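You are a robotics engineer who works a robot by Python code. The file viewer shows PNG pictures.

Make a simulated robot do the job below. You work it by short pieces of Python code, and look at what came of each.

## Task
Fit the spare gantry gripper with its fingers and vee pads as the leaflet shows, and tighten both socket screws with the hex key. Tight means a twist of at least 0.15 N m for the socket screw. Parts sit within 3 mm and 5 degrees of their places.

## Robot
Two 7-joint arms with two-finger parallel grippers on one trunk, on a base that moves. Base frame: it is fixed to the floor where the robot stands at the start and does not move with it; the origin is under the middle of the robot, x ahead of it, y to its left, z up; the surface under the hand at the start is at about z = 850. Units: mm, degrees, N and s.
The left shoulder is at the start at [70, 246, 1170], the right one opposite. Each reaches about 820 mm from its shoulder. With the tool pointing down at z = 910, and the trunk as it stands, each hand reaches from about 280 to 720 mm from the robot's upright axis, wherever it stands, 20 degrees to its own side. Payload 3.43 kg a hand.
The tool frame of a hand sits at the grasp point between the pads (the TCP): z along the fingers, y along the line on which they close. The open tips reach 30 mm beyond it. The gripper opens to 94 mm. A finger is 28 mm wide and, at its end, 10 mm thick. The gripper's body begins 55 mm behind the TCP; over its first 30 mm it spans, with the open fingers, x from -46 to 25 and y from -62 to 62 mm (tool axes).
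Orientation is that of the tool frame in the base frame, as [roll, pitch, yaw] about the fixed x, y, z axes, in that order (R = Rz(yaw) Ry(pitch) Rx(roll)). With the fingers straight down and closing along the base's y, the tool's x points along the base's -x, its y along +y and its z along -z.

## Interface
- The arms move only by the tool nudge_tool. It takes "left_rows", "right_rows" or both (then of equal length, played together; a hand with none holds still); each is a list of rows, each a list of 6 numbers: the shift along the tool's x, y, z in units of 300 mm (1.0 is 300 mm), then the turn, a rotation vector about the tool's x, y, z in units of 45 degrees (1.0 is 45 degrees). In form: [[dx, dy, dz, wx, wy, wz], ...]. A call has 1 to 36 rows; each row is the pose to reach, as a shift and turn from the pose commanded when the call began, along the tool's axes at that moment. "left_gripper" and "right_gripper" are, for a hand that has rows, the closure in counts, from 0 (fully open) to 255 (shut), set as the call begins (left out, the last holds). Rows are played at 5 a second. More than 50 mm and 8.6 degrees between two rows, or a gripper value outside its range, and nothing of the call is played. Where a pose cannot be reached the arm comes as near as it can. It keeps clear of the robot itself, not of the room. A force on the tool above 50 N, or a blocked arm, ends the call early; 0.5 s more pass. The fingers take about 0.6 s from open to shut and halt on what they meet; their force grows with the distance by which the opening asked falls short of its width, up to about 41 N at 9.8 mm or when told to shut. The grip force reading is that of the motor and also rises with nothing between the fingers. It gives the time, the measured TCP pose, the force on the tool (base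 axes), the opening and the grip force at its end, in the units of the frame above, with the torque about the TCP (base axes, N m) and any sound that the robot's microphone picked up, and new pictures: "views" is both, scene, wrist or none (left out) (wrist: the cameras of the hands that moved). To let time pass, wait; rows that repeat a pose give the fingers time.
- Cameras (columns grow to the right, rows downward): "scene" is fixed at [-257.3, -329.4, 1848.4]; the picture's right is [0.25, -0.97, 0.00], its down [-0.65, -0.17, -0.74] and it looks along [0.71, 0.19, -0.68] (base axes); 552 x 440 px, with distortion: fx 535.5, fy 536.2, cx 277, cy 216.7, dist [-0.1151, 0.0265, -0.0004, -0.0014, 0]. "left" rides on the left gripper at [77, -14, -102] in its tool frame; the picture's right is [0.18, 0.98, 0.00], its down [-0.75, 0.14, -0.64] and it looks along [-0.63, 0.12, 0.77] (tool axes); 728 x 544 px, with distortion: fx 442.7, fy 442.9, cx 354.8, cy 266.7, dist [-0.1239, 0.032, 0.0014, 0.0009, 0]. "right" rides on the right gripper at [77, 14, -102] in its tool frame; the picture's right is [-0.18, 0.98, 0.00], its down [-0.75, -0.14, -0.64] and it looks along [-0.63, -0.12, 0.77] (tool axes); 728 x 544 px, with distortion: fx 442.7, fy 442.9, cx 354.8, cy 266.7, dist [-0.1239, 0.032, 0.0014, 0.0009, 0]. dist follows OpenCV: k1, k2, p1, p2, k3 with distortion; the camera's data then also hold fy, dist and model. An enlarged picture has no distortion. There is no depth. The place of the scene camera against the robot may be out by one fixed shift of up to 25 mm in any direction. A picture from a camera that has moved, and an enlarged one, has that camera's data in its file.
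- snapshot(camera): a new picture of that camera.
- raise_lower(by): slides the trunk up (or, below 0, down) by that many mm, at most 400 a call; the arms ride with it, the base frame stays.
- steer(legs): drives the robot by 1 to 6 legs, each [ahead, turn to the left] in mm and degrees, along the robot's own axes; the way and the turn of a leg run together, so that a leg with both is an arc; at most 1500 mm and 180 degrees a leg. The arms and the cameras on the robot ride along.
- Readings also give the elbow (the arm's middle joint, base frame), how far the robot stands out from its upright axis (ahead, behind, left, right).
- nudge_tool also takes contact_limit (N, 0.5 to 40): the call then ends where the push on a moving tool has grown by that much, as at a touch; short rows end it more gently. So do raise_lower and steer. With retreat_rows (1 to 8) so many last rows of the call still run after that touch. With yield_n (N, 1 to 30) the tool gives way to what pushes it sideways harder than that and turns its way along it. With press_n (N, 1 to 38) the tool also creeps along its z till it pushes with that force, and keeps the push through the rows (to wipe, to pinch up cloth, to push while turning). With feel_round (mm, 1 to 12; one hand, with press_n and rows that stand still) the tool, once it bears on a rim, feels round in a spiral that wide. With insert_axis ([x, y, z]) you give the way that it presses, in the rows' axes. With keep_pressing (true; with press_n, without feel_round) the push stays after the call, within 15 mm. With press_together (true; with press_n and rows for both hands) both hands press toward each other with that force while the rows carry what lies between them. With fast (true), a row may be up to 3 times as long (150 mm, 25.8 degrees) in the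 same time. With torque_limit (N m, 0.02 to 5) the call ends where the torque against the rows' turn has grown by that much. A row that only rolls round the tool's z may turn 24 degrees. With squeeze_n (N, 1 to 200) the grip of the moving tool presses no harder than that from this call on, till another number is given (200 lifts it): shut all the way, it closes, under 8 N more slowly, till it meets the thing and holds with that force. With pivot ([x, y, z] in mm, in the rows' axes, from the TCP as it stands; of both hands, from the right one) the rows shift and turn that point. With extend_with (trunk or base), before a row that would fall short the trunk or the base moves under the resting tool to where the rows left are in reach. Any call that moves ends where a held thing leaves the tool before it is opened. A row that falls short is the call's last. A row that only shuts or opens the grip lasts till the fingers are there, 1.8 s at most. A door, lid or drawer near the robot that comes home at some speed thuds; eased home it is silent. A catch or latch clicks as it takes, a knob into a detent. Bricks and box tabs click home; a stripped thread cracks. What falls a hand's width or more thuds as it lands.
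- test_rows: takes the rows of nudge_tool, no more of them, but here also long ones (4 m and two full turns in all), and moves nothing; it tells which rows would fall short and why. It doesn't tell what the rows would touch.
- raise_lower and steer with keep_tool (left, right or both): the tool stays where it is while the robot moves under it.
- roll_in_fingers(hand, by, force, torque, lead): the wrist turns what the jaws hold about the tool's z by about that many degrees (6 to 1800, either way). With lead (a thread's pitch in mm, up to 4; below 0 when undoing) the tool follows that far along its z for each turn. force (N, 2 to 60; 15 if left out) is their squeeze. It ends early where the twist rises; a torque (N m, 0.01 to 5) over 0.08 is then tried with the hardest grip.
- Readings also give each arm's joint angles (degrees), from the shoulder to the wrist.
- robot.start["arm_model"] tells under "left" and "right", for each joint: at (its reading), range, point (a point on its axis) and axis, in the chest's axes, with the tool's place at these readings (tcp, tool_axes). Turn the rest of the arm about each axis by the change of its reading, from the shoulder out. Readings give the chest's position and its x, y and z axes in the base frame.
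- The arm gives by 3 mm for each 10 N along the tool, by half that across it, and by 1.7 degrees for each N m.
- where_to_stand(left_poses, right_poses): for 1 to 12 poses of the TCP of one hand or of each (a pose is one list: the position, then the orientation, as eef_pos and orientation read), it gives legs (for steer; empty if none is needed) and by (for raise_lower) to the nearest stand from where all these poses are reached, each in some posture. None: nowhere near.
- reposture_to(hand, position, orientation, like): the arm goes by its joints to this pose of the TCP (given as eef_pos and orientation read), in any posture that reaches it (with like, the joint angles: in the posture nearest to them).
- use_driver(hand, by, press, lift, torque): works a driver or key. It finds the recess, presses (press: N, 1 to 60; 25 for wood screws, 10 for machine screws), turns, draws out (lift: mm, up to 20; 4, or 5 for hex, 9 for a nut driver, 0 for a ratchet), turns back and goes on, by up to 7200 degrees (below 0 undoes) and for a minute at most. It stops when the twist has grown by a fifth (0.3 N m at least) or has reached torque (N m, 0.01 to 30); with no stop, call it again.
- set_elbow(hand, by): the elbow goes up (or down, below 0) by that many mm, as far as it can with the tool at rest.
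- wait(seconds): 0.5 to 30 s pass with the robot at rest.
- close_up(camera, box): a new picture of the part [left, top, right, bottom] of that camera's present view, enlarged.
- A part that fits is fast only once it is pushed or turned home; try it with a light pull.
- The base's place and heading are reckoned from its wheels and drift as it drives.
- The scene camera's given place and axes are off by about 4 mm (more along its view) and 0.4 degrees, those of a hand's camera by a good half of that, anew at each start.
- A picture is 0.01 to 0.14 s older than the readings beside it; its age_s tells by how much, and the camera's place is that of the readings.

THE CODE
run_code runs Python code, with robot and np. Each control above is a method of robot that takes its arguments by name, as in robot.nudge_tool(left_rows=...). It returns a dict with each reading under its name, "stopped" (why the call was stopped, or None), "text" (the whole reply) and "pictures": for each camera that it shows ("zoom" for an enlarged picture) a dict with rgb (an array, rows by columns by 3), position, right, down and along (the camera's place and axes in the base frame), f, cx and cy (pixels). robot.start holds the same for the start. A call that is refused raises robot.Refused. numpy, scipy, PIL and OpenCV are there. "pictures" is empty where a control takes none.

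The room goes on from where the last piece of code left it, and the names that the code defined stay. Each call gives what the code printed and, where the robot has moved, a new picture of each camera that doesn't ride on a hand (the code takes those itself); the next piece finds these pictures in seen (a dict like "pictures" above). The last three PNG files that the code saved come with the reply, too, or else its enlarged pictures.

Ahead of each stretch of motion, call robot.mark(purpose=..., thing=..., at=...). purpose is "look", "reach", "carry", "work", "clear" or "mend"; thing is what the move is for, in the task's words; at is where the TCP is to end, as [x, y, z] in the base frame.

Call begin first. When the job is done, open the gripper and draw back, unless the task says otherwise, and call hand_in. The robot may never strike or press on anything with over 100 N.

Request:
begin()

```text
The code runs in /workdir/runs/start0.
time: 0.0
left_eef_pos: [530.5, 114.4, 1159.0]
left_orientation: [-179.8, -0.1, -179.9]
left_wrist_force: [-0.4, -0.6, -0.6]
left_torque: [-0.01, 0.01, 0.01]
left_opening: 93.9
left_grip_force: 0.0
left_joint angles: [147.4, 11.0, 35.2, 81.6, 0.6, -92.1, 60.5]
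left_elbow: [243.1, 285.1, 1399.1]
right_eef_pos: [364.8, -325.3, 1169.0]
right_orientation: [180.0, 0.0, -179.9]
right_wrist_force: [-0.1, -0.5, 0.7]
right_torque: [0.03, 0.02, -0.01]
right_opening: 94.1
right_grip_force: 0.0
right_joint angles: [169.6, 74.3, 39.3, 121.4, -12.8, -132.1, 90.4]
right_elbow: [109.9, -521.1, 1261.2]
trunk travel left (down, up): [-750.0, 90.0]
robot x, y, heading: [-1.9, 1.3, 0.2]
stands out: [590.0, 272.0, 358.0, 595.0]
chest position: [0.4, -0.6, 1170.0]
chest axes: [[1.0, 0.0, -0.0001], [0.0, 1.0, 0.0001], [0.0001, -0.0001, 1.0]]
at 0 s; pictures: scene
```

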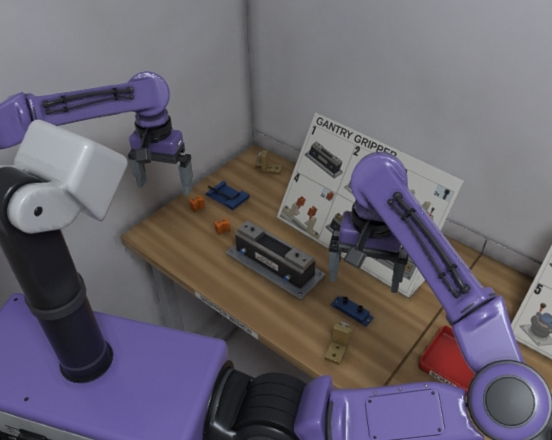

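```python
from PIL import Image
import numpy as np, cv2
print(robot.start.keys())
print(robot.start['text'] if 'text' in robot.start else '')
def save(p,name): Image.fromarray(p['rgb']).save(name)
L=robot.snapshot(camera='left'); R=robot.snapshot(camera='right')
print(L.keys(), L['pictures'].keys())
save(L['pictures']['left'],'l.png'); save(R['pictures']['right'],'r.png')
z=robot.close_up(camera='scene',box=[160,110,470,380]); save(z['pictures']['zoom'],'z.png')
print({k:v for k,v in L['pictures']['left'].items() if k!='rgb'})
print({k:v for k,v in z['pictures']['zoom'].items() if k!='rgb'}, z['pictures']['zoom']['rgb'].shape)
print(robot.start['arm_model'])
```

```text
dict_keys(['stopped', 'text', 'time', 'left_eef_pos', 'left_orientation', 'left_wrist_force', 'left_torque', 'left_opening', 'left_grip_force', 'left_joint angles', 'left_elbow', 'right_eef_pos', 'right_orientation', 'right_wrist_force', 'right_torque', 'right_opening', 'right_grip_force', 'right_joint angles', 'right_elbow', 'trunk travel left (down, up)', 'robot x, y, heading', 'stands out', 'chest position', 'chest axes', 'pictures', 'arm_model'])
time: 0.0
left_eef_pos: [530.5, 114.4, 1159.0]
left_orientation: [-179.8, -0.1, -179.9]
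left_wrist_force: [-0.4, -0.6, -0.6]
left_torque: [-0.01, 0.01, 0.01]
left_opening: 93.9
left_grip_force: 0.0
left_joint angles: [147.4, 11.0, 35.2, 81.6, 0.6, -92.1, 60.5]
left_elbow: [243.1, 285.1, 1399.1]
right_eef_pos: [364.8, -325.3, 1169.0]
right_orientation: [180.0, 0.0, -179.9]
right_wrist_force: [-0.1, -0.5, 0.7]
right_torque: [0.03, 0.02, -0.01]
right_opening: 94.1
right_grip_force: 0.0
right_joint angles: [169.6, 74.3, 39.3, 121.4, -12.8, -132.1, 90.4]
right_elbow: [109.9, -521.1, 1261.2]
trunk travel left (down, up): [-750.0, 90.0]
robot x, y, heading: [-1.9, 1.3, 0.2]
stands out: [590.0, 272.0, 358.0, 595.0]
chest position: [0.4, -0.6, 1170.0]
chest axes: [[1.0, 0.0, -0.0001], [0.0, 1.0, 0.0001], [0.0001, -0.0001, 1.0]]
dict_keys(['stopped', 'text', 'taken', 'pictures']) dict_keys(['left'])
{'position': array([ 453.2,   99.8, 1262.4]), 'right': array([-1.829e-01,  9.832e-01, -9.000e-04]), 'down': array([0.7551, 0.141 , 0.6403]), 'along': array([ 0.6297,  0.1165, -0.7681]), 'f': 442.7, 'cx': 354.8, 'cy': 266.7, 'fy': 442.9, 'dist': array([-0.1239,  0.032 ,  0.0014,  0.0009,  0.    ]), 'model': 'radial', 'age_s': 0.093}
{'position': array([-257.3, -329.4, 1848.4]), 'right': array([ 0.2524, -0.9676,  0.    ]), 'down': array([-0.6545, -0.1707, -0.7366]), 'along': array([ 0.7127,  0.1859, -0.6764]), 'f': 858.1, 'cx': 212.0, 'cy': 174.2, 'age_s': 0.099} (443, 552, 3)
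{'left': {'at': [147.4, 10.96, 35.23, 81.6, 0.61, -92.08, 60.45], 'range': [[-66.0, 170.0], [-23.0, 147.0], [-147.0, 147.0], [2.0, 144.0], [-164.0, 164.0], [-164.0, 164.0], [-172.0, 172.0]], 'point': [[69.9, 177.2, 0.1], [69.9, 246.4, 0.0], [115.8, 262.9, 71.9], [245.1, 284.7, 229.2], [344.8, 235.7, 231.1], [530.5, 114.6, 180.4], [530.4, 114.5, 125.4]], 'axis': [[0.0, -1.0, 0.0001], [-0.8425, 0.0001, 0.5387], [-0.5289, -0.1901, -0.8271], [0.4024, 0.8019, -0.4417], [-0.8165, 0.5326, 0.2229], [-0.753, -0.4254, 0.5019], [0.0012, 0.002, 1.0]], 'slides': [False, False, False, False, False, False, False], 'tcp': [530.3, 114.2, -9.6], 'tool_axes': [[-1.0, 0.0008, 0.0012], [0.0008, 1.0, -0.002], [-0.0012, -0.002, -1.0]]}, 'right': {'at': [169.6, 74.31, 39.29, 121.43, -12.75, -132.12, 90.4], 'range': [[-66.0, 170.0], [-23.0, 147.0], [-147.0, 147.0], [2.0, 144.0], [-164.0, 164.0], [-164.0, 164.0], [-172.0, 172.0]], 'point': [[69.9, -176.9, 0.1], [69.9, -246.1, 0.1], [74.1, -329.8, 23.2], [109.8, -519.8, 90.8], [201.4, -472.1, 131.8], [364.7, -324.7, 189.5], [364.7, -324.7, 134.5]], 'axis': [[0.0, -1.0, 0.0001], [0.9836, 0.0, -0.1804], [0.0488, -0.9627, 0.2662], [-0.4884, 0.2094, 0.8471], [0.718, 0.6482, 0.2537], [0.8664, 0.0073, -0.4992], [0.0011, 0.0003, -1.0]], 'slides': [False, False, False, False, False, False, False], 'tcp': [364.9, -324.7, -0.5], 'tool_axes': [[-1.0, -0.0014, -0.0011], [-0.0014, 1.0, 0.0003], [0.0011, 0.0003, -1.0]]}}
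at 0 s; pictures: l.png, r.png, z.png
```

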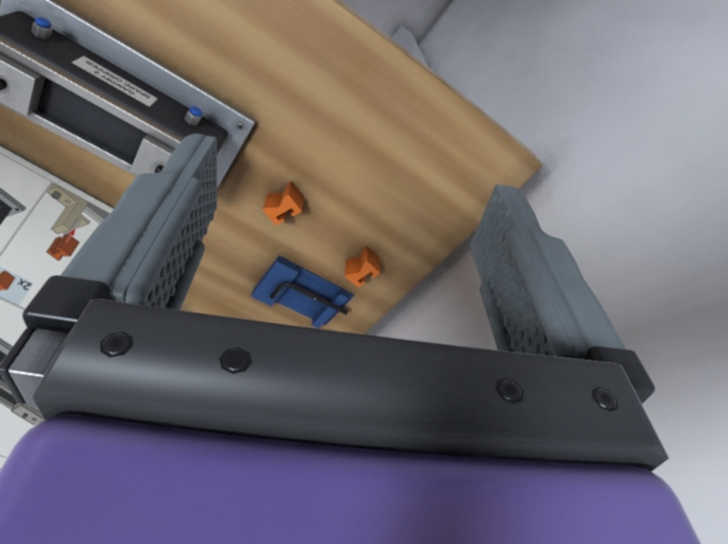

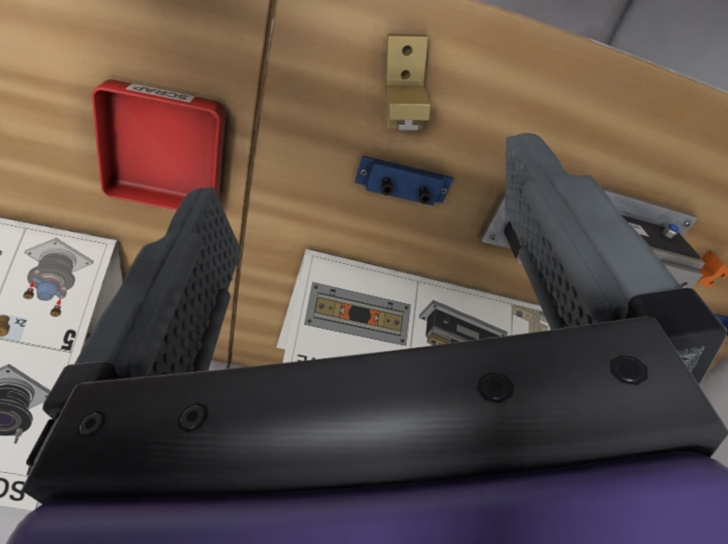

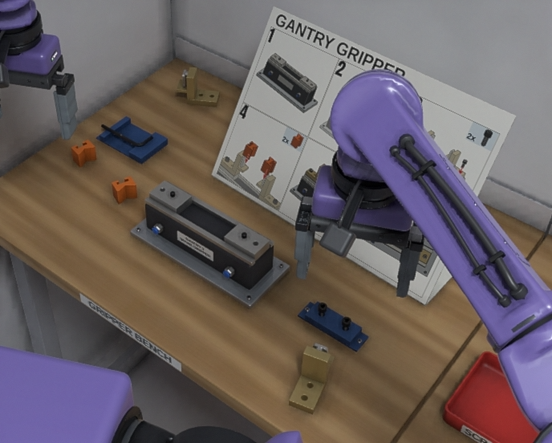

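```python
def zoom(cam,box,name,rot=False,scale=1):
    z=robot.close_up(camera=cam,box=box)['pictures']['zoom']
    im=Image.fromarray(z['rgb'])
    if rot: im=im.rotate(180)
    if scale!=1: im=im.resize((int(im.width*scale),int(im.height*scale)),Image.LANCZOS)
    im.save(name); return z
z1=zoom('scene',[270,105,380,245],'a.png',scale=2)
z2=zoom('right',[270,230,560,380],'b.png',rot=True,scale=1.5)
z3=zoom('left',[0,130,150,330],'c.png',rot=True,scale=1.5)
```

```text
at 0 s; pictures: a.png, b.png, c.png
```

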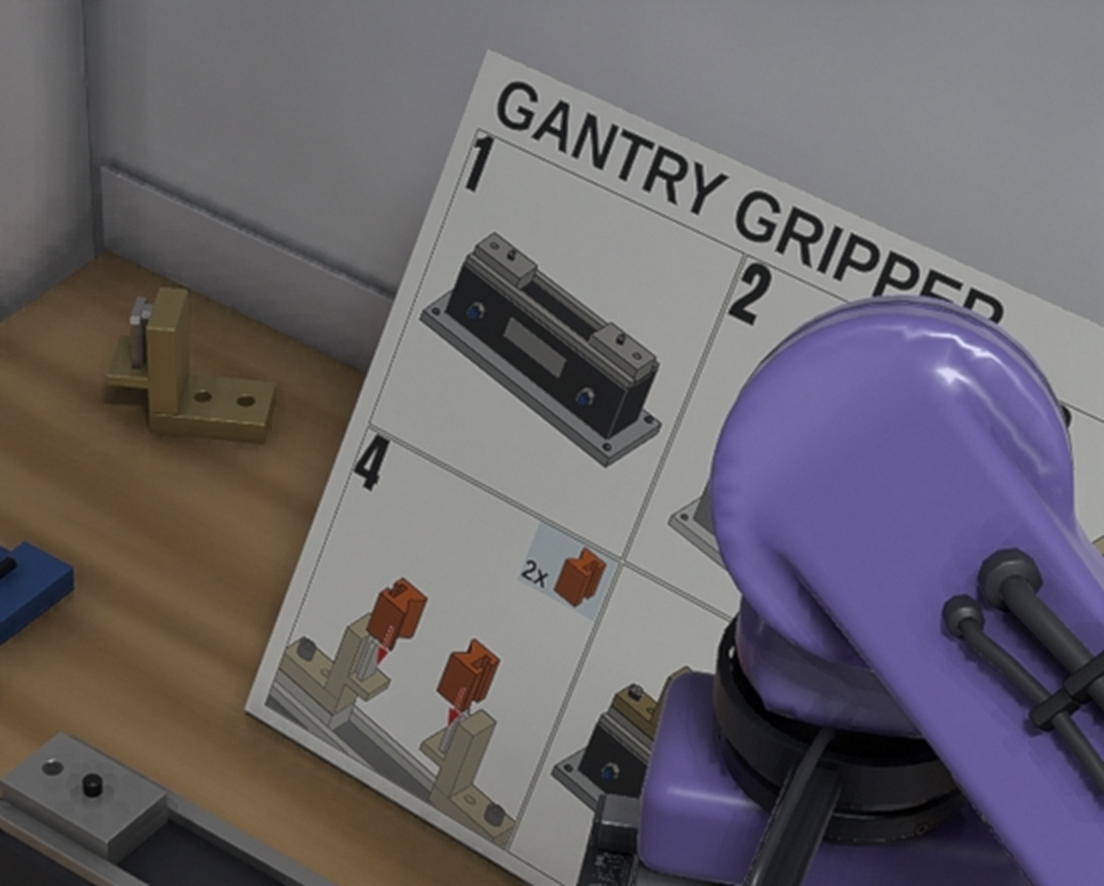

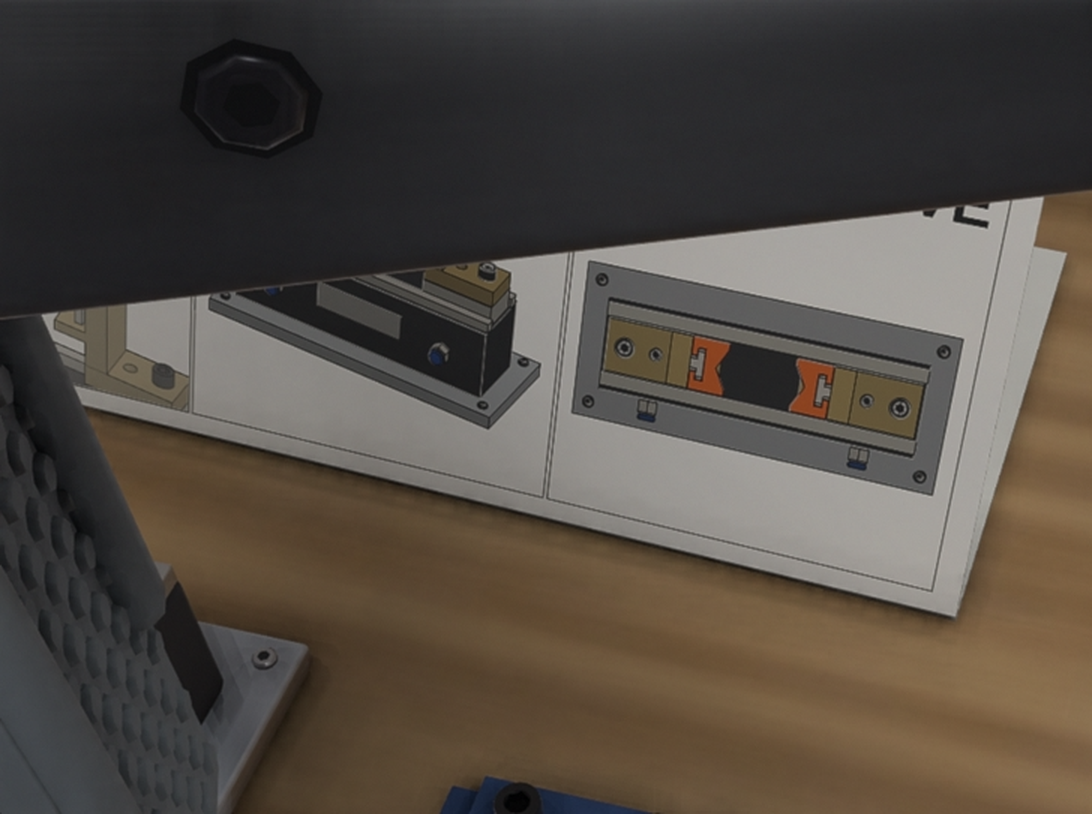

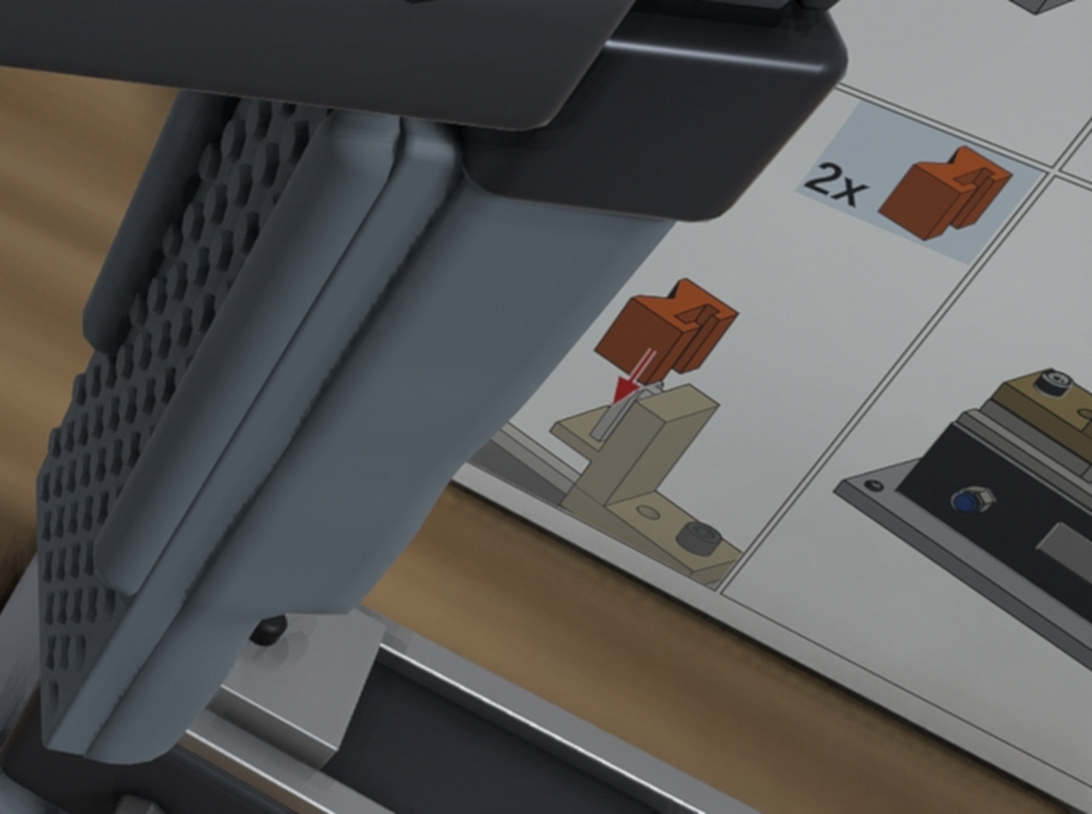

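```python
from scipy.spatial.transform import Rotation as Rot
def ray(p,u,v):
    fx=p['f']; fy=p.get('fy',fx)
    if 'dist' in p and p['dist'] is not None:
        K=np.array([[fx,0,p['cx']],[0,fy,p['cy']],[0,0,1.]])
        n=cv2.undistortPointsIter(np.array([[[u,v]]],float),K,np.array(p['dist'],float),None,None,(cv2.TERM_CRITERIA_COUNT|cv2.TERM_CRITERIA_EPS,50,1e-9))[0,0]
    else: n=np.array([(u-p['cx'])/fx,(v-p['cy'])/fy])
    d=np.array(p['along'])+n[0]*np.array(p['right'])+n[1]*np.array(p['down'])
    return np.array(p['position'],float),d/np.linalg.norm(d)
def onz(p,u,v,z):
    o,d=ray(p,u,v); return o+d*(z-o[2])/d[2]
def tri(rays):
    A=np.zeros((3,3));b=np.zeros(3)
    for o,d in rays:
        M=np.eye(3)-np.outer(d,d);A+=M;b+=M@o
    X=np.linalg.solve(A,b)
    return X,[float(np.linalg.norm(np.cross(X-o,d))) for o,d in rays]
def proj(p,X):
    X=np.atleast_2d(X)-np.array(p['position'])
    c=np.stack([X@p['right'],X@p['down'],X@p['along']],1)
    x=c[:,0]/c[:,2];y=c[:,1]/c[:,2]
    if 'dist' in p and p['dist'] is not None:
        k1,k2,p1,p2,k3=p['dist'];r2=x*x+y*y;f=1+k1*r2+k2*r2**2+k3*r2**3
        x,y=x*f+2*p1*x*y+p2*(r2+2*x*x),y*f+p1*(r2+2*y*y)+2*p2*x*y
    return np.stack([p['f']*x+p['cx'],p.get('fy',p['f'])*y+p['cy']],1)
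Z={}
def zoom(cam,box,name):
    z=robot.close_up(camera=cam,box=box)['pictures']['zoom']
    Image.fromarray(z['rgb']).save(name+'.png'); Z[name]=z; print(name,z['rgb'].shape,z['f']); return z
zoom('right',[340,20,480,150],'rF')
zoom('right',[340,130,470,230],'rS')
zoom('left',[240,165,400,340],'lP')
```

```text
rF (543, 728, 3) 1695.5
rS (543, 728, 3) 2336.6
lP (543, 728, 3) 1354.1
at 0 s; pictures: rF.png, rS.png, lP.png
```

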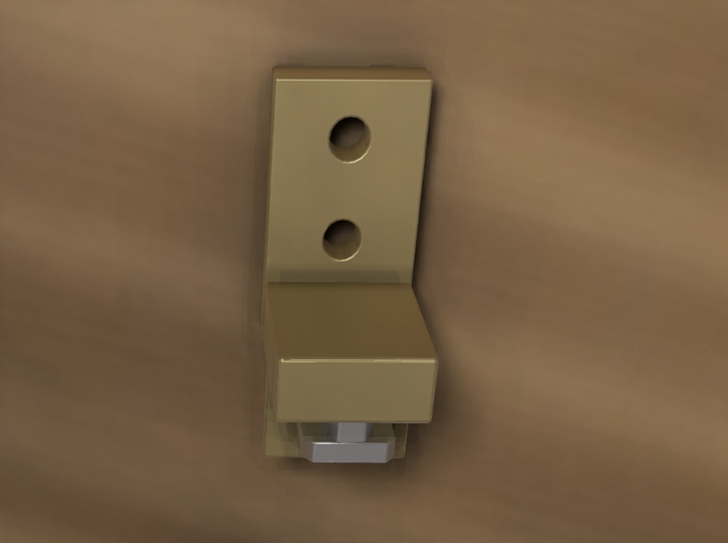

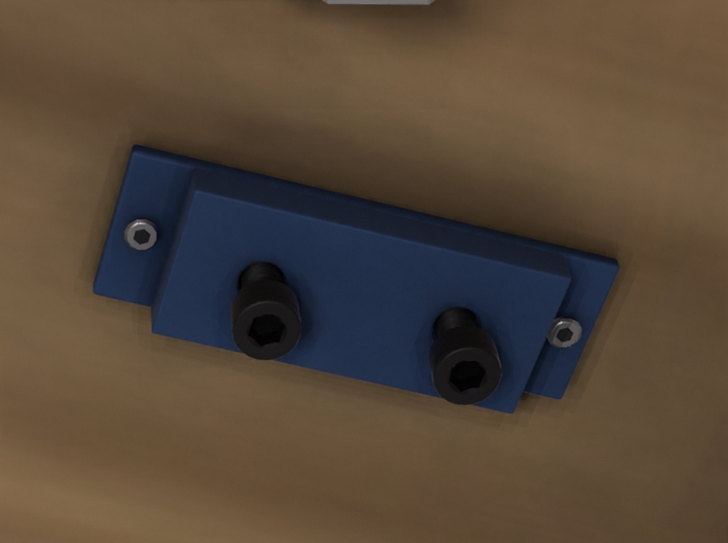

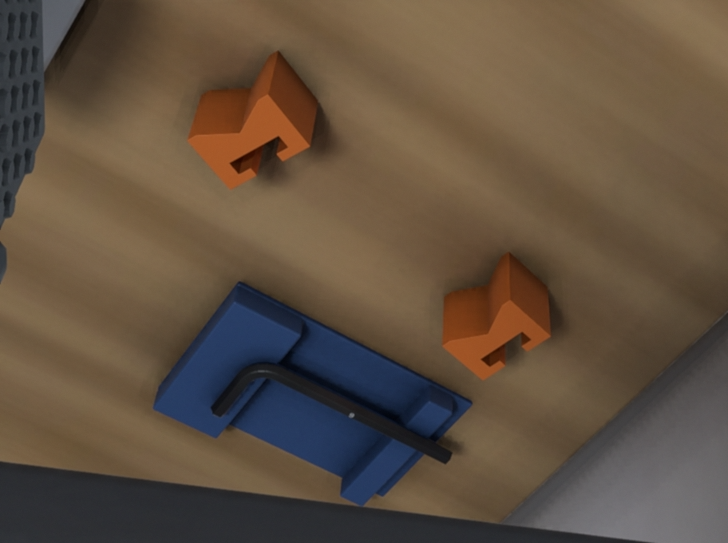

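```python
def zoom(cam,box,name,s=1):
    z=robot.close_up(camera=cam,box=box)['pictures']['zoom']
    im=Image.fromarray(z['rgb'])
    if s!=1:
        im=im.resize((int(im.width*s),int(im.height*s)),Image.BICUBIC)
        z=dict(z); z['f']*=s; z['cx']=(z['cx']+.5)*s-.5; z['cy']=(z['cy']+.5)*s-.5; z['rgb']=np.array(im)
    im.save(name+'.png'); Z[name]=z; print(name,z['rgb'].shape,z['f']); return z
zoom('scene',[305,285,400,370],'sF',2)
zoom('scene',[220,210,335,305],'sB',2)
zoom('scene',[180,140,290,240],'sP',2)
```

```text
sF (886, 1104, 3) 5435.0
sB (886, 1104, 3) 4973.4
sP (886, 1104, 3) 4725.8
at 0 s; pictures: sF.png, sB.png, sP.png
```

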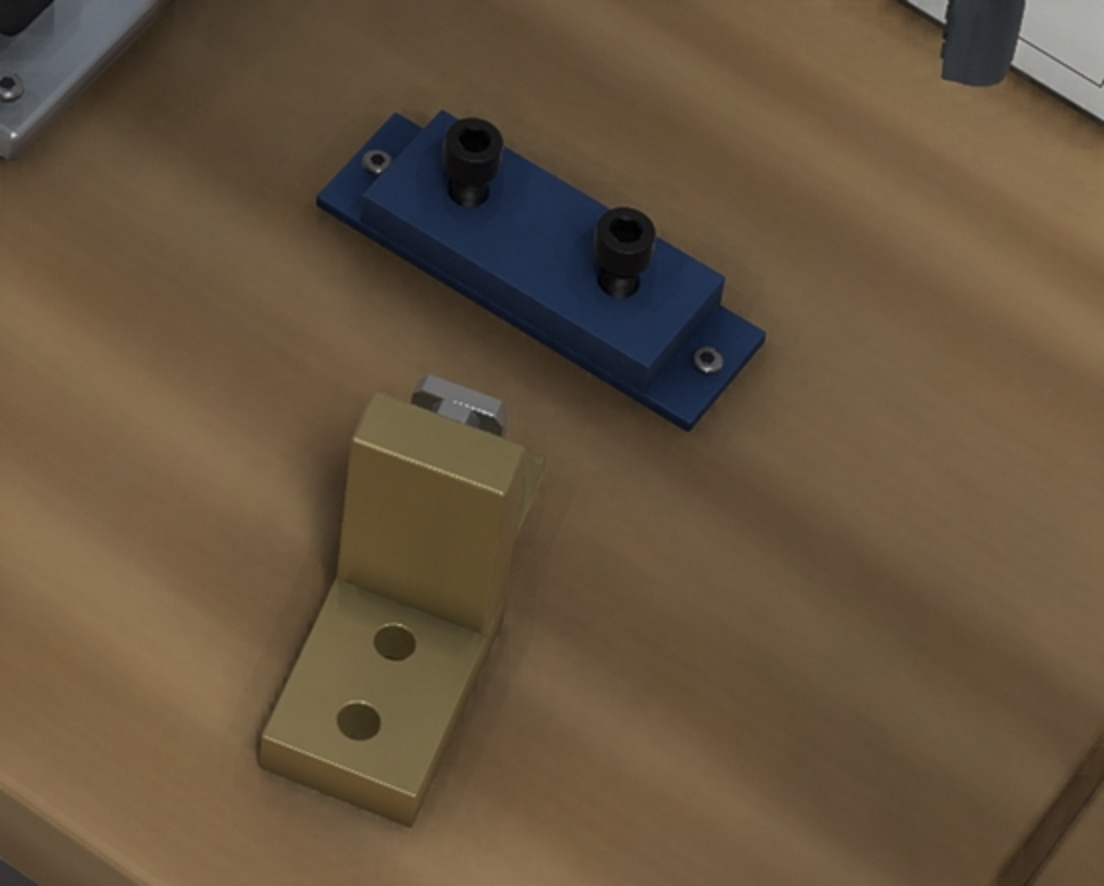

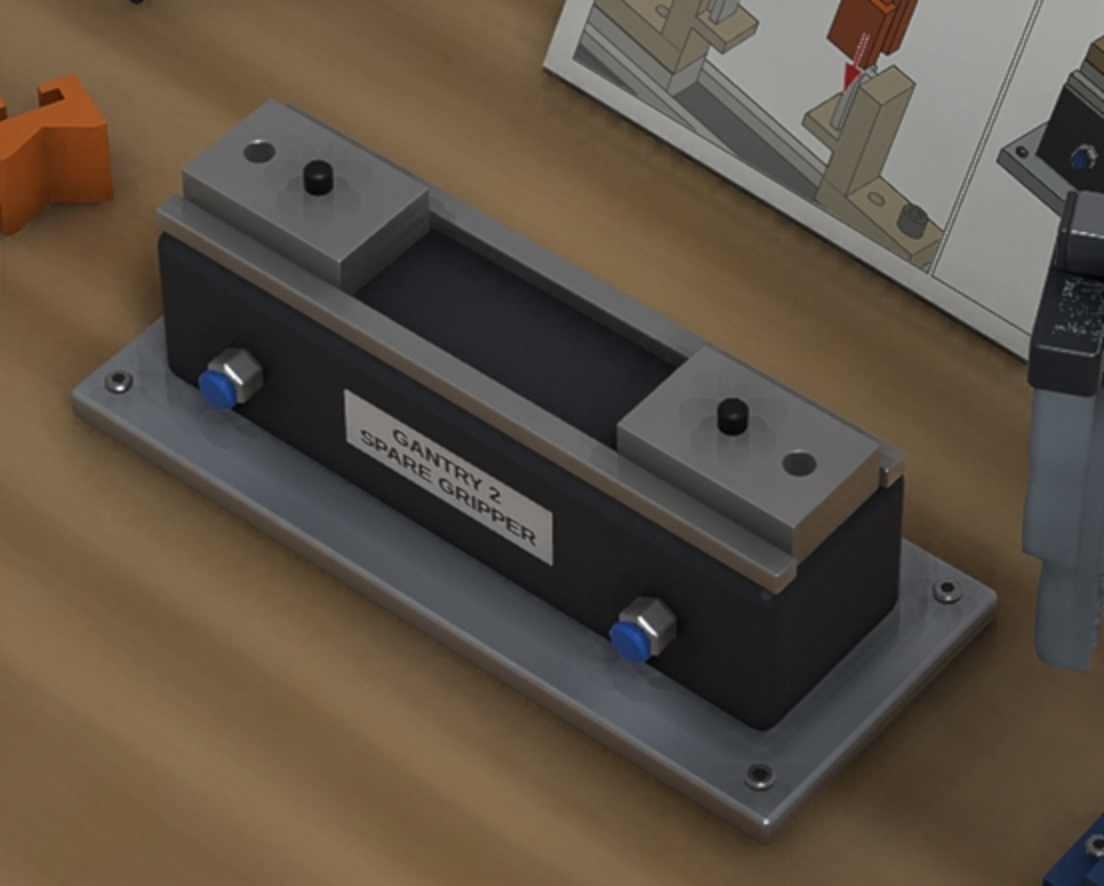

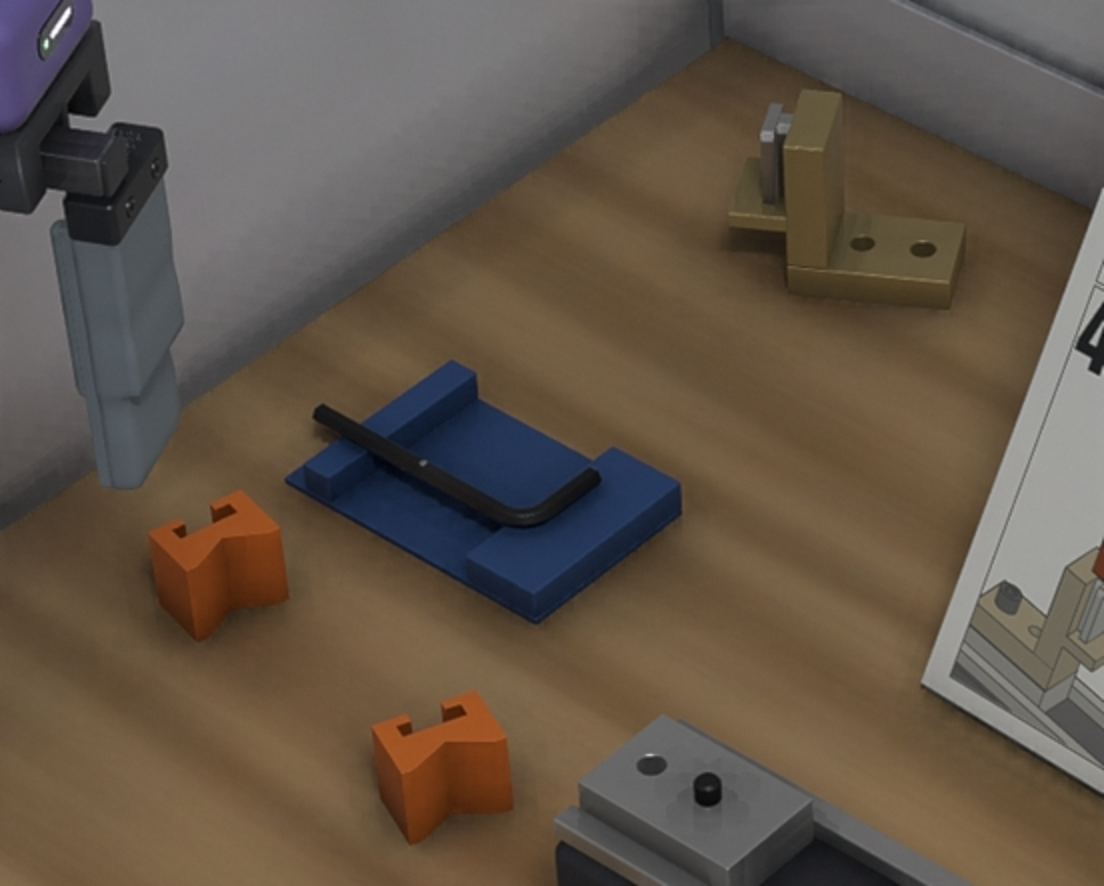

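```python
zoom('left',[0,0,270,200],'lB',1.5)
zoom('right',[610,180,728,300],'rB',1.5)
zoom('right',[460,190,560,270],'rB2',1.5)
```

```text
lB (814, 1092, 3) 1542.3000000000002
rB (814, 1092, 3) 2754.3
rB2 (814, 1092, 3) 4373.25
at 0 s; pictures: lB.png, rB.png, rB2.png
```

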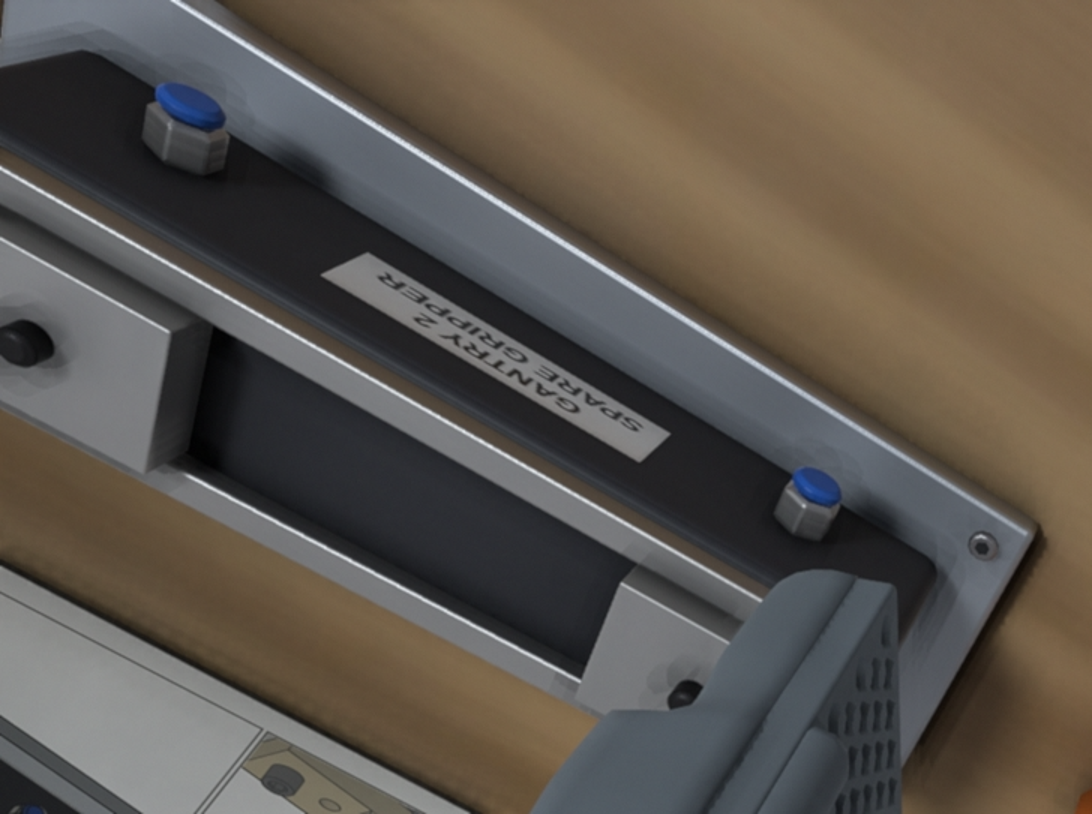

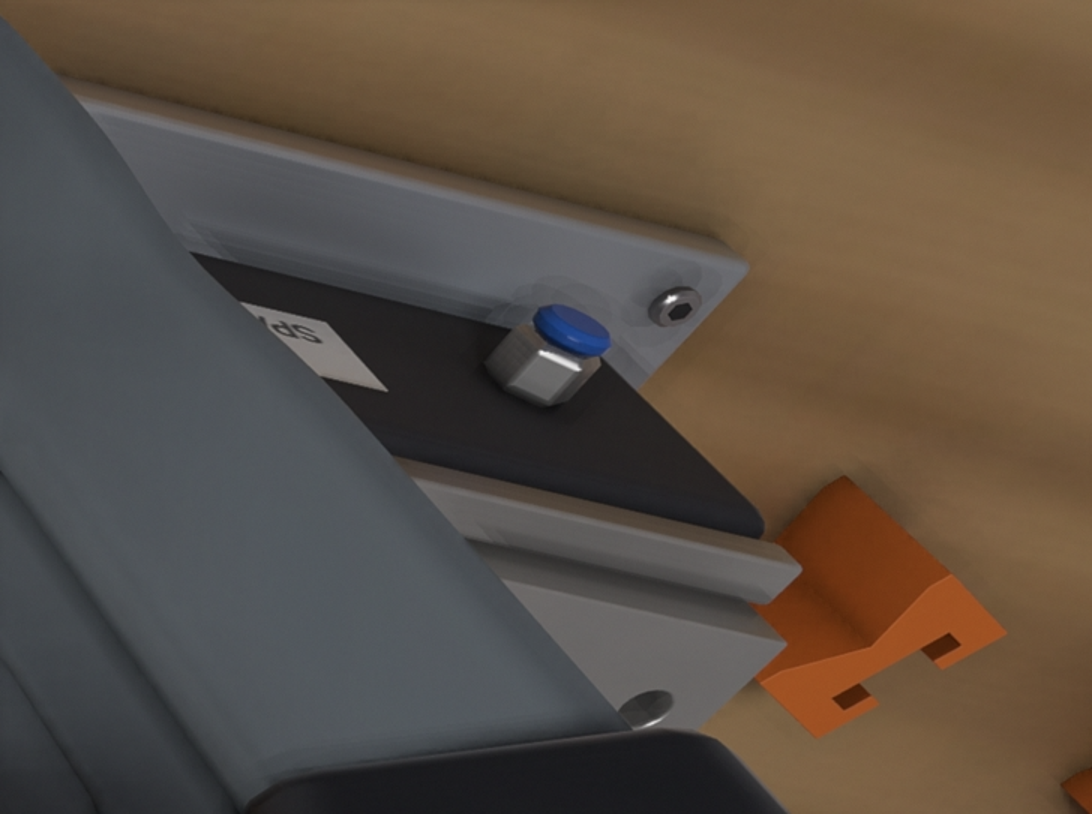

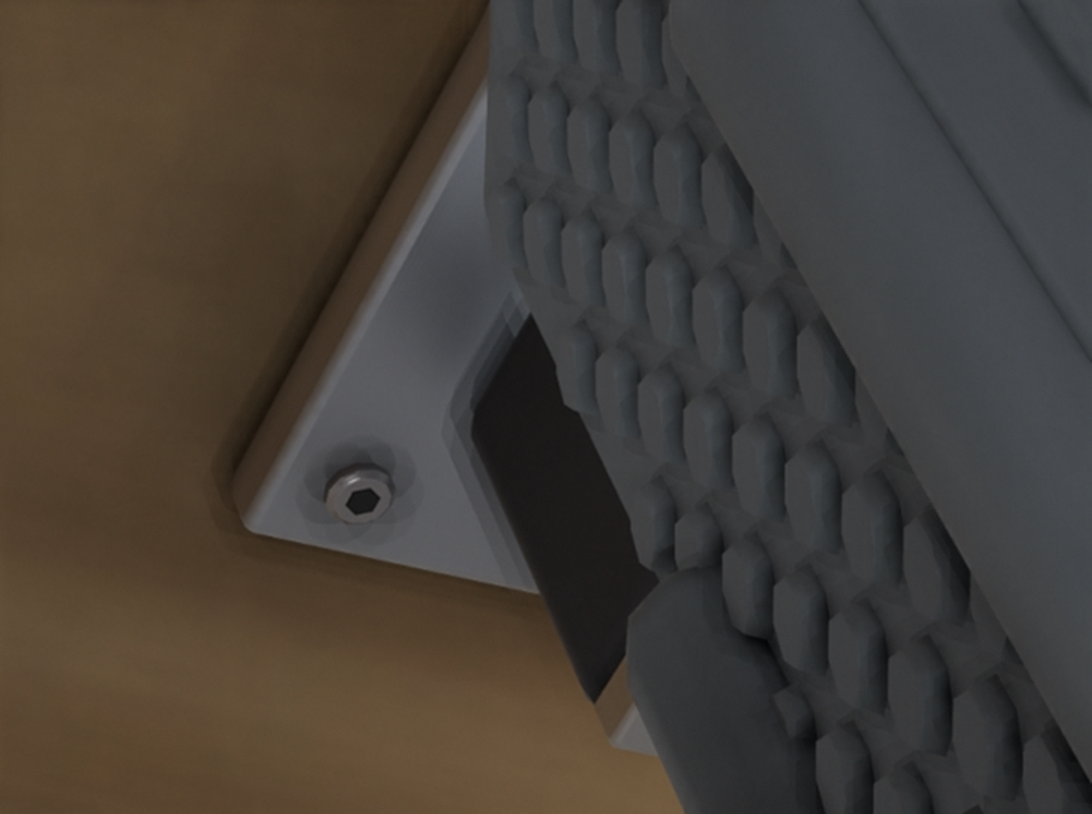

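```python
from scipy.optimize import least_squares
CAM={'s':'scene','l':'left','r':'right'}
def Rc(p): 
    R=np.stack([p['right'],p['down'],p['along']],1); U,_,Vt=np.linalg.svd(R); return U@Vt
COR={'scene':np.zeros(6),'left':np.zeros(6),'right':np.zeros(6)}
def corr(p,c):
    R=Rc(p); q=dict(p); q['position']=np.array(p['position'])+R@c[:3]
    R2=R@Rot.from_rotvec(np.radians(c[3:6])).as_matrix()
    q['right'],q['down'],q['along']=R2[:,0],R2[:,1],R2[:,2]; return q
def P(name): return corr(Z[name],COR[CAM[name[0]]])
OBS={
'plateNL':{'lB':(982,547),'rB':(680,311),'sB':(118,380)},
'labBL':{'lB':(671,433),'rB':(326,318),'sB':(347,442)},
'labTL':{'lB':(641,462),'rB':(388,391),'sB':(345,389)},
'labTR':{'lB':(321,274),'sB':(552,512)},
'labBR':{'lB':(367,252),'sB':(552,565)},
'p1a':{'lP':(268,95),'rB':(951,574),'sP':(407,771)},
'p1b':{'lP':(190,139),'rB':(762,681),'sP':(505,740)},
'p1c':{'lP':(311,146),'rB':(1007,632),'sP':(372,727)},
'p1d':{'lP':(233,189),'rB':(818,738),'sP':(476,692)},
'p2a':{'lP':(510,300),'sP':(188,571)},
'p2b':{'lP':(443,342),'sP':(280,534)},
'p2c':{'lP':(550,338),'sP':(149,533)},
'p2d':{'lP':(484,380),'sP':(241,491)},
'plateFR':{'rB2':(362,501),'sB':(947,590)},
'fRh1':{'rF':(349,139),'sF':(359,720)},
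'fRh2':{'rF':(341,240),'sF':(395,642)},
'fRt1':{'rF':(280,359),'sF':(503,492)},
'fRt2':{'rF':(437,359),'sF':(354,438)},
'fRt3':{'rF':(277,422),'sF':(525,448)},
'fRt4':{'rF':(431,423),'sF':(378,393)},
'fRb1':{'rF':(276,80),'sF':(416,795)},
'fRb2':{'rF':(431,81),'sF':(263,736)},
'scR':{'rS':(267,330),'sF':(626,230)},
'scL':{'rS':(467,376),'sF':(474,140)},
'hR':{'rS':(141,236),'sF':(708,358)},
'hL':{'rS':(565,334),'sF':(377,160)},
'keydot':{'lP':(351,414),'sP':(423,463)},
'jRn':{'lB':(168,333),'sB':(618,425)},
'jRf':{'lB':(146,472),'sB':(705,346)},
'jLn':{'lB':(622,579),'sB':(341,264)},
'jLo':{'rB':(787,645),'sB':(183,173)},
'holeL':{'rB':(646,709),'sB':(259,151)},
}
PTS={}
def bundle(extra=None,verbose=True):
    names=list(OBS); cams=['scene','left','right']
    X0=[tri([ray(P(n),*uv) for n,uv in OBS[k].items()])[0] for k in names]
    x0=np.concatenate([COR[c] for c in cams]+X0)
    sig={'scene':np.array([15,15,15,.3,.3,.3]),'left':np.array([1.5,1.5,2,.2,.2,.2]),'right':np.array([1.5,1.5,2,.2,.2,.2])}
    def res(x):
        C={c:x[6*i:6*i+6] for i,c in enumerate(cams)}; X=dict(zip(names,x[18:].reshape(-1,3))); r=[]; pc={}
        for k in names:
            for n,uv in OBS[k].items():
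                if n not in pc: pc[n]=corr(Z[n],C[CAM[n[0]]])
                p=pc[n]; d=np.linalg.norm(X[k]-p['position'])
                r+=list((proj(p,X[k])[0]-uv)*d/p['f']/(0.45 if n[0]=='s' else 0.35))
        for c in cams: r+=list(C[c]/sig[c])
        if extra: r+=list(extra(X,C))
        return np.array(r)
    s=least_squares(res,x0,loss='soft_l1')
    for i,c in enumerate(cams): COR[c]=s.x[6*i:6*i+6]
    r=res(s.x);i=0
    for k,X in zip(names,s.x[18:].reshape(-1,3)):
        PTS[k]=X;n=2*len(OBS[k])
        if verbose: print(k,X.round(1),np.abs(r[i:i+n]).max().round(1))
        i+=n
    print({c:COR[c].round(2) for c in cams})
np.set_printoptions(suppress=True,linewidth=160)
bundle()
```

```text
plateNL [631.7  21.4 861.1] 0.9
labBL [608.9 -50.6 877.9] 1.5
labTL [609.3 -50.6 898. ] 0.3
labTR [ 579.7 -114.   898.6] 0.3
labBR [ 579.7 -114.1  878.7] 0.2
p1a [689.3  75.  877.7] 2.3
p1b [711.7  50.8 876.8] 0.6
p1c [706.7  91.1 877.1] 0.1
p1d [729.6  66.3 876.8] 0.7
p2a [760.1 170.4 877. ] 0.2
p2b [786.8 150.  874.5] 0.3
p2c [776.2 189.4 875.8] 0.6
p2d [802.5 168.8 875.4] 0.1
plateFR [ 613.2 -212.2  859.6] 0.2
fRh1 [ 391.8 -286.7  860.9] 0.2
fRh2 [ 412.7 -290.8  860.5] 0.2
fRt1 [ 418.3 -308.5  912.3] 0.5
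fRt2 [ 424.6 -276.3  911.4] 0.1
fRt3 [ 433.  -310.9  908.5] 0.2
fRt4 [ 439.2 -278.6  908.4] 1.2
fRb1 [ 377.3 -301.   860.6] 0.1
fRb2 [ 383.8 -268.   859.8] 0.1
scR [ 515.5 -323.   882. ] 0.1
scL [ 532.6 -286.7  881.7] 0.2
hR [ 505.6 -345.1  855.9] 0.3
hL [ 542.6 -264.9  855.7] 0.2
keydot [837.4 120.6 868.4] 0.4
jRn [ 586.6 -129.9  928.7] 0.9
jRf [ 618.7 -144.5  927.7] 1.1
jLn [624.6 -45.8 928. ] 0.5
jLo [649.    4.8 927.9] 2.0
holeL [661.4 -12.3 927. ] 0.5
{'scene': array([ 3.55,  4.64,  7.2 ,  0.21, -0.05,  0.31]), 'left': array([ 0.18,  0.38, -1.91, -0.05, -0.03, -0.04]), 'right': array([-0.07, -0.32,  1.71,  0.16, -0.28, -0.16])}
at 0 s; pictures: none, as the robot has not moved
```

```python
S0=robot.snapshot(camera='scene')['pictures']['scene']; Z['s0']=S0
def O(n,u,v,z): return onz(P(n),u,v,z).round(1)
print('holeL',O('sB',259,151,928),'pinL top',O('sB',318,170,934),'pinR top',O('sB',732,408,934),'holeR',O('sB',799,462,928))
print('jawL',[O('sB',*p,928) for p in [(183,173),(272,98),(428,188),(341,264)]])
print('jawR',[O('sB',*p,928) for p in [(618,425),(705,346),(879,444),(794,529)]])
print('far finger holes',O('sP',862,243,860),O('sP',923,248,860))
print('far foot',[O('sP',*p,860) for p in [(965,224),(951,284),(788,262)]],'top',[O('sP',*p,911) for p in [(841,93),(826,151)]])
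print('key',[O('sP',*p,868) for p in [(318,411),(423,463),(520,518),(597,476)]],[O('lP',*p,868) for p in [(449,459),(351,414),(262,370),(217,411)]])
print('bench',[O('s0',*p,850) for p in [(121,237),(255,145),(200,289),(330,377),(440,315),(545,272)]])
print('leaflet bottom',O('s0',277,218,850),O('s0',409,297,850))
print('tray',O('s0',420,362,870))
print(robot.where_to_stand(left_poses=[[1000,130,900,180,0,180]]))
zoom('scene',[240,135,300,185],'sFar',2)
zoom('left',[240,245,365,340],'lK',1.5)
Image.fromarray(S0['rgb']).resize((1104,880),Image.LANCZOS).save('s0.png')
```

```text
holeL [660.8 -12.6 928. ] pinL top [651.6 -32.  934. ] pinR top [ 593.8 -157.4  934. ] holeR [ 585.4 -176.6  928. ]
jawL [array([647.7,   4.5, 928. ]), array([681.6, -10. , 928. ]), array([658.1, -60.2, 928. ]), array([624.9, -45.9, 928. ])]
jawR [array([ 586.6, -129.7,  928. ]), array([ 619.1, -144.6,  928. ]), array([ 596.3, -194.8,  928. ]), array([ 563. , -180.2,  928. ])]
far finger holes [995.6  16.9 860. ] [998.   -4.1 860. ]
far foot [array([1014.7,  -14.7,  860. ]), array([980.8, -18.3, 860. ]), array([979.1,  38.6, 860. ])] top [array([1009.7,   27.3,  911. ]), array([976.5,  23.5, 911. ])]
key [array([854.8, 162.6, 868. ]), array([838. , 120.8, 868. ]), array([819.7,  82. , 868. ]), array([845.5,  64.5, 868. ])] [array([855.9, 164.2, 868. ]), array([837.6, 120.6, 868. ]), array([820.1,  83.1, 868. ]), array([845.9,  67.1, 868. ])]
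bench [array([617. , 325.9, 850. ]), array([1110.8,   97.5,  850. ]), array([501.8,  58.2, 850. ]), array([ 343.6, -287.7,  850. ]), array([ 562.3, -506.3,  850. ]), array([ 761.2, -766.4,  850. ])]
leaflet bottom [791.2 -58.1 850. ] [ 599.2 -431.5  850. ]
tray [ 410.8 -466.4  870. ]
{'stopped': None, 'text': 'legs: [[450.0, 0.0]]\nby: 0.0', 'legs': [[450.0, 0.0]], 'by': 0.0, 'pictures': {}}
sFar (886, 1104, 3) 9459.8
lK (814, 1092, 3) 3755.8500000000004
at 0 s; pictures: scene, sFar.png, lK.png, s0.png
```

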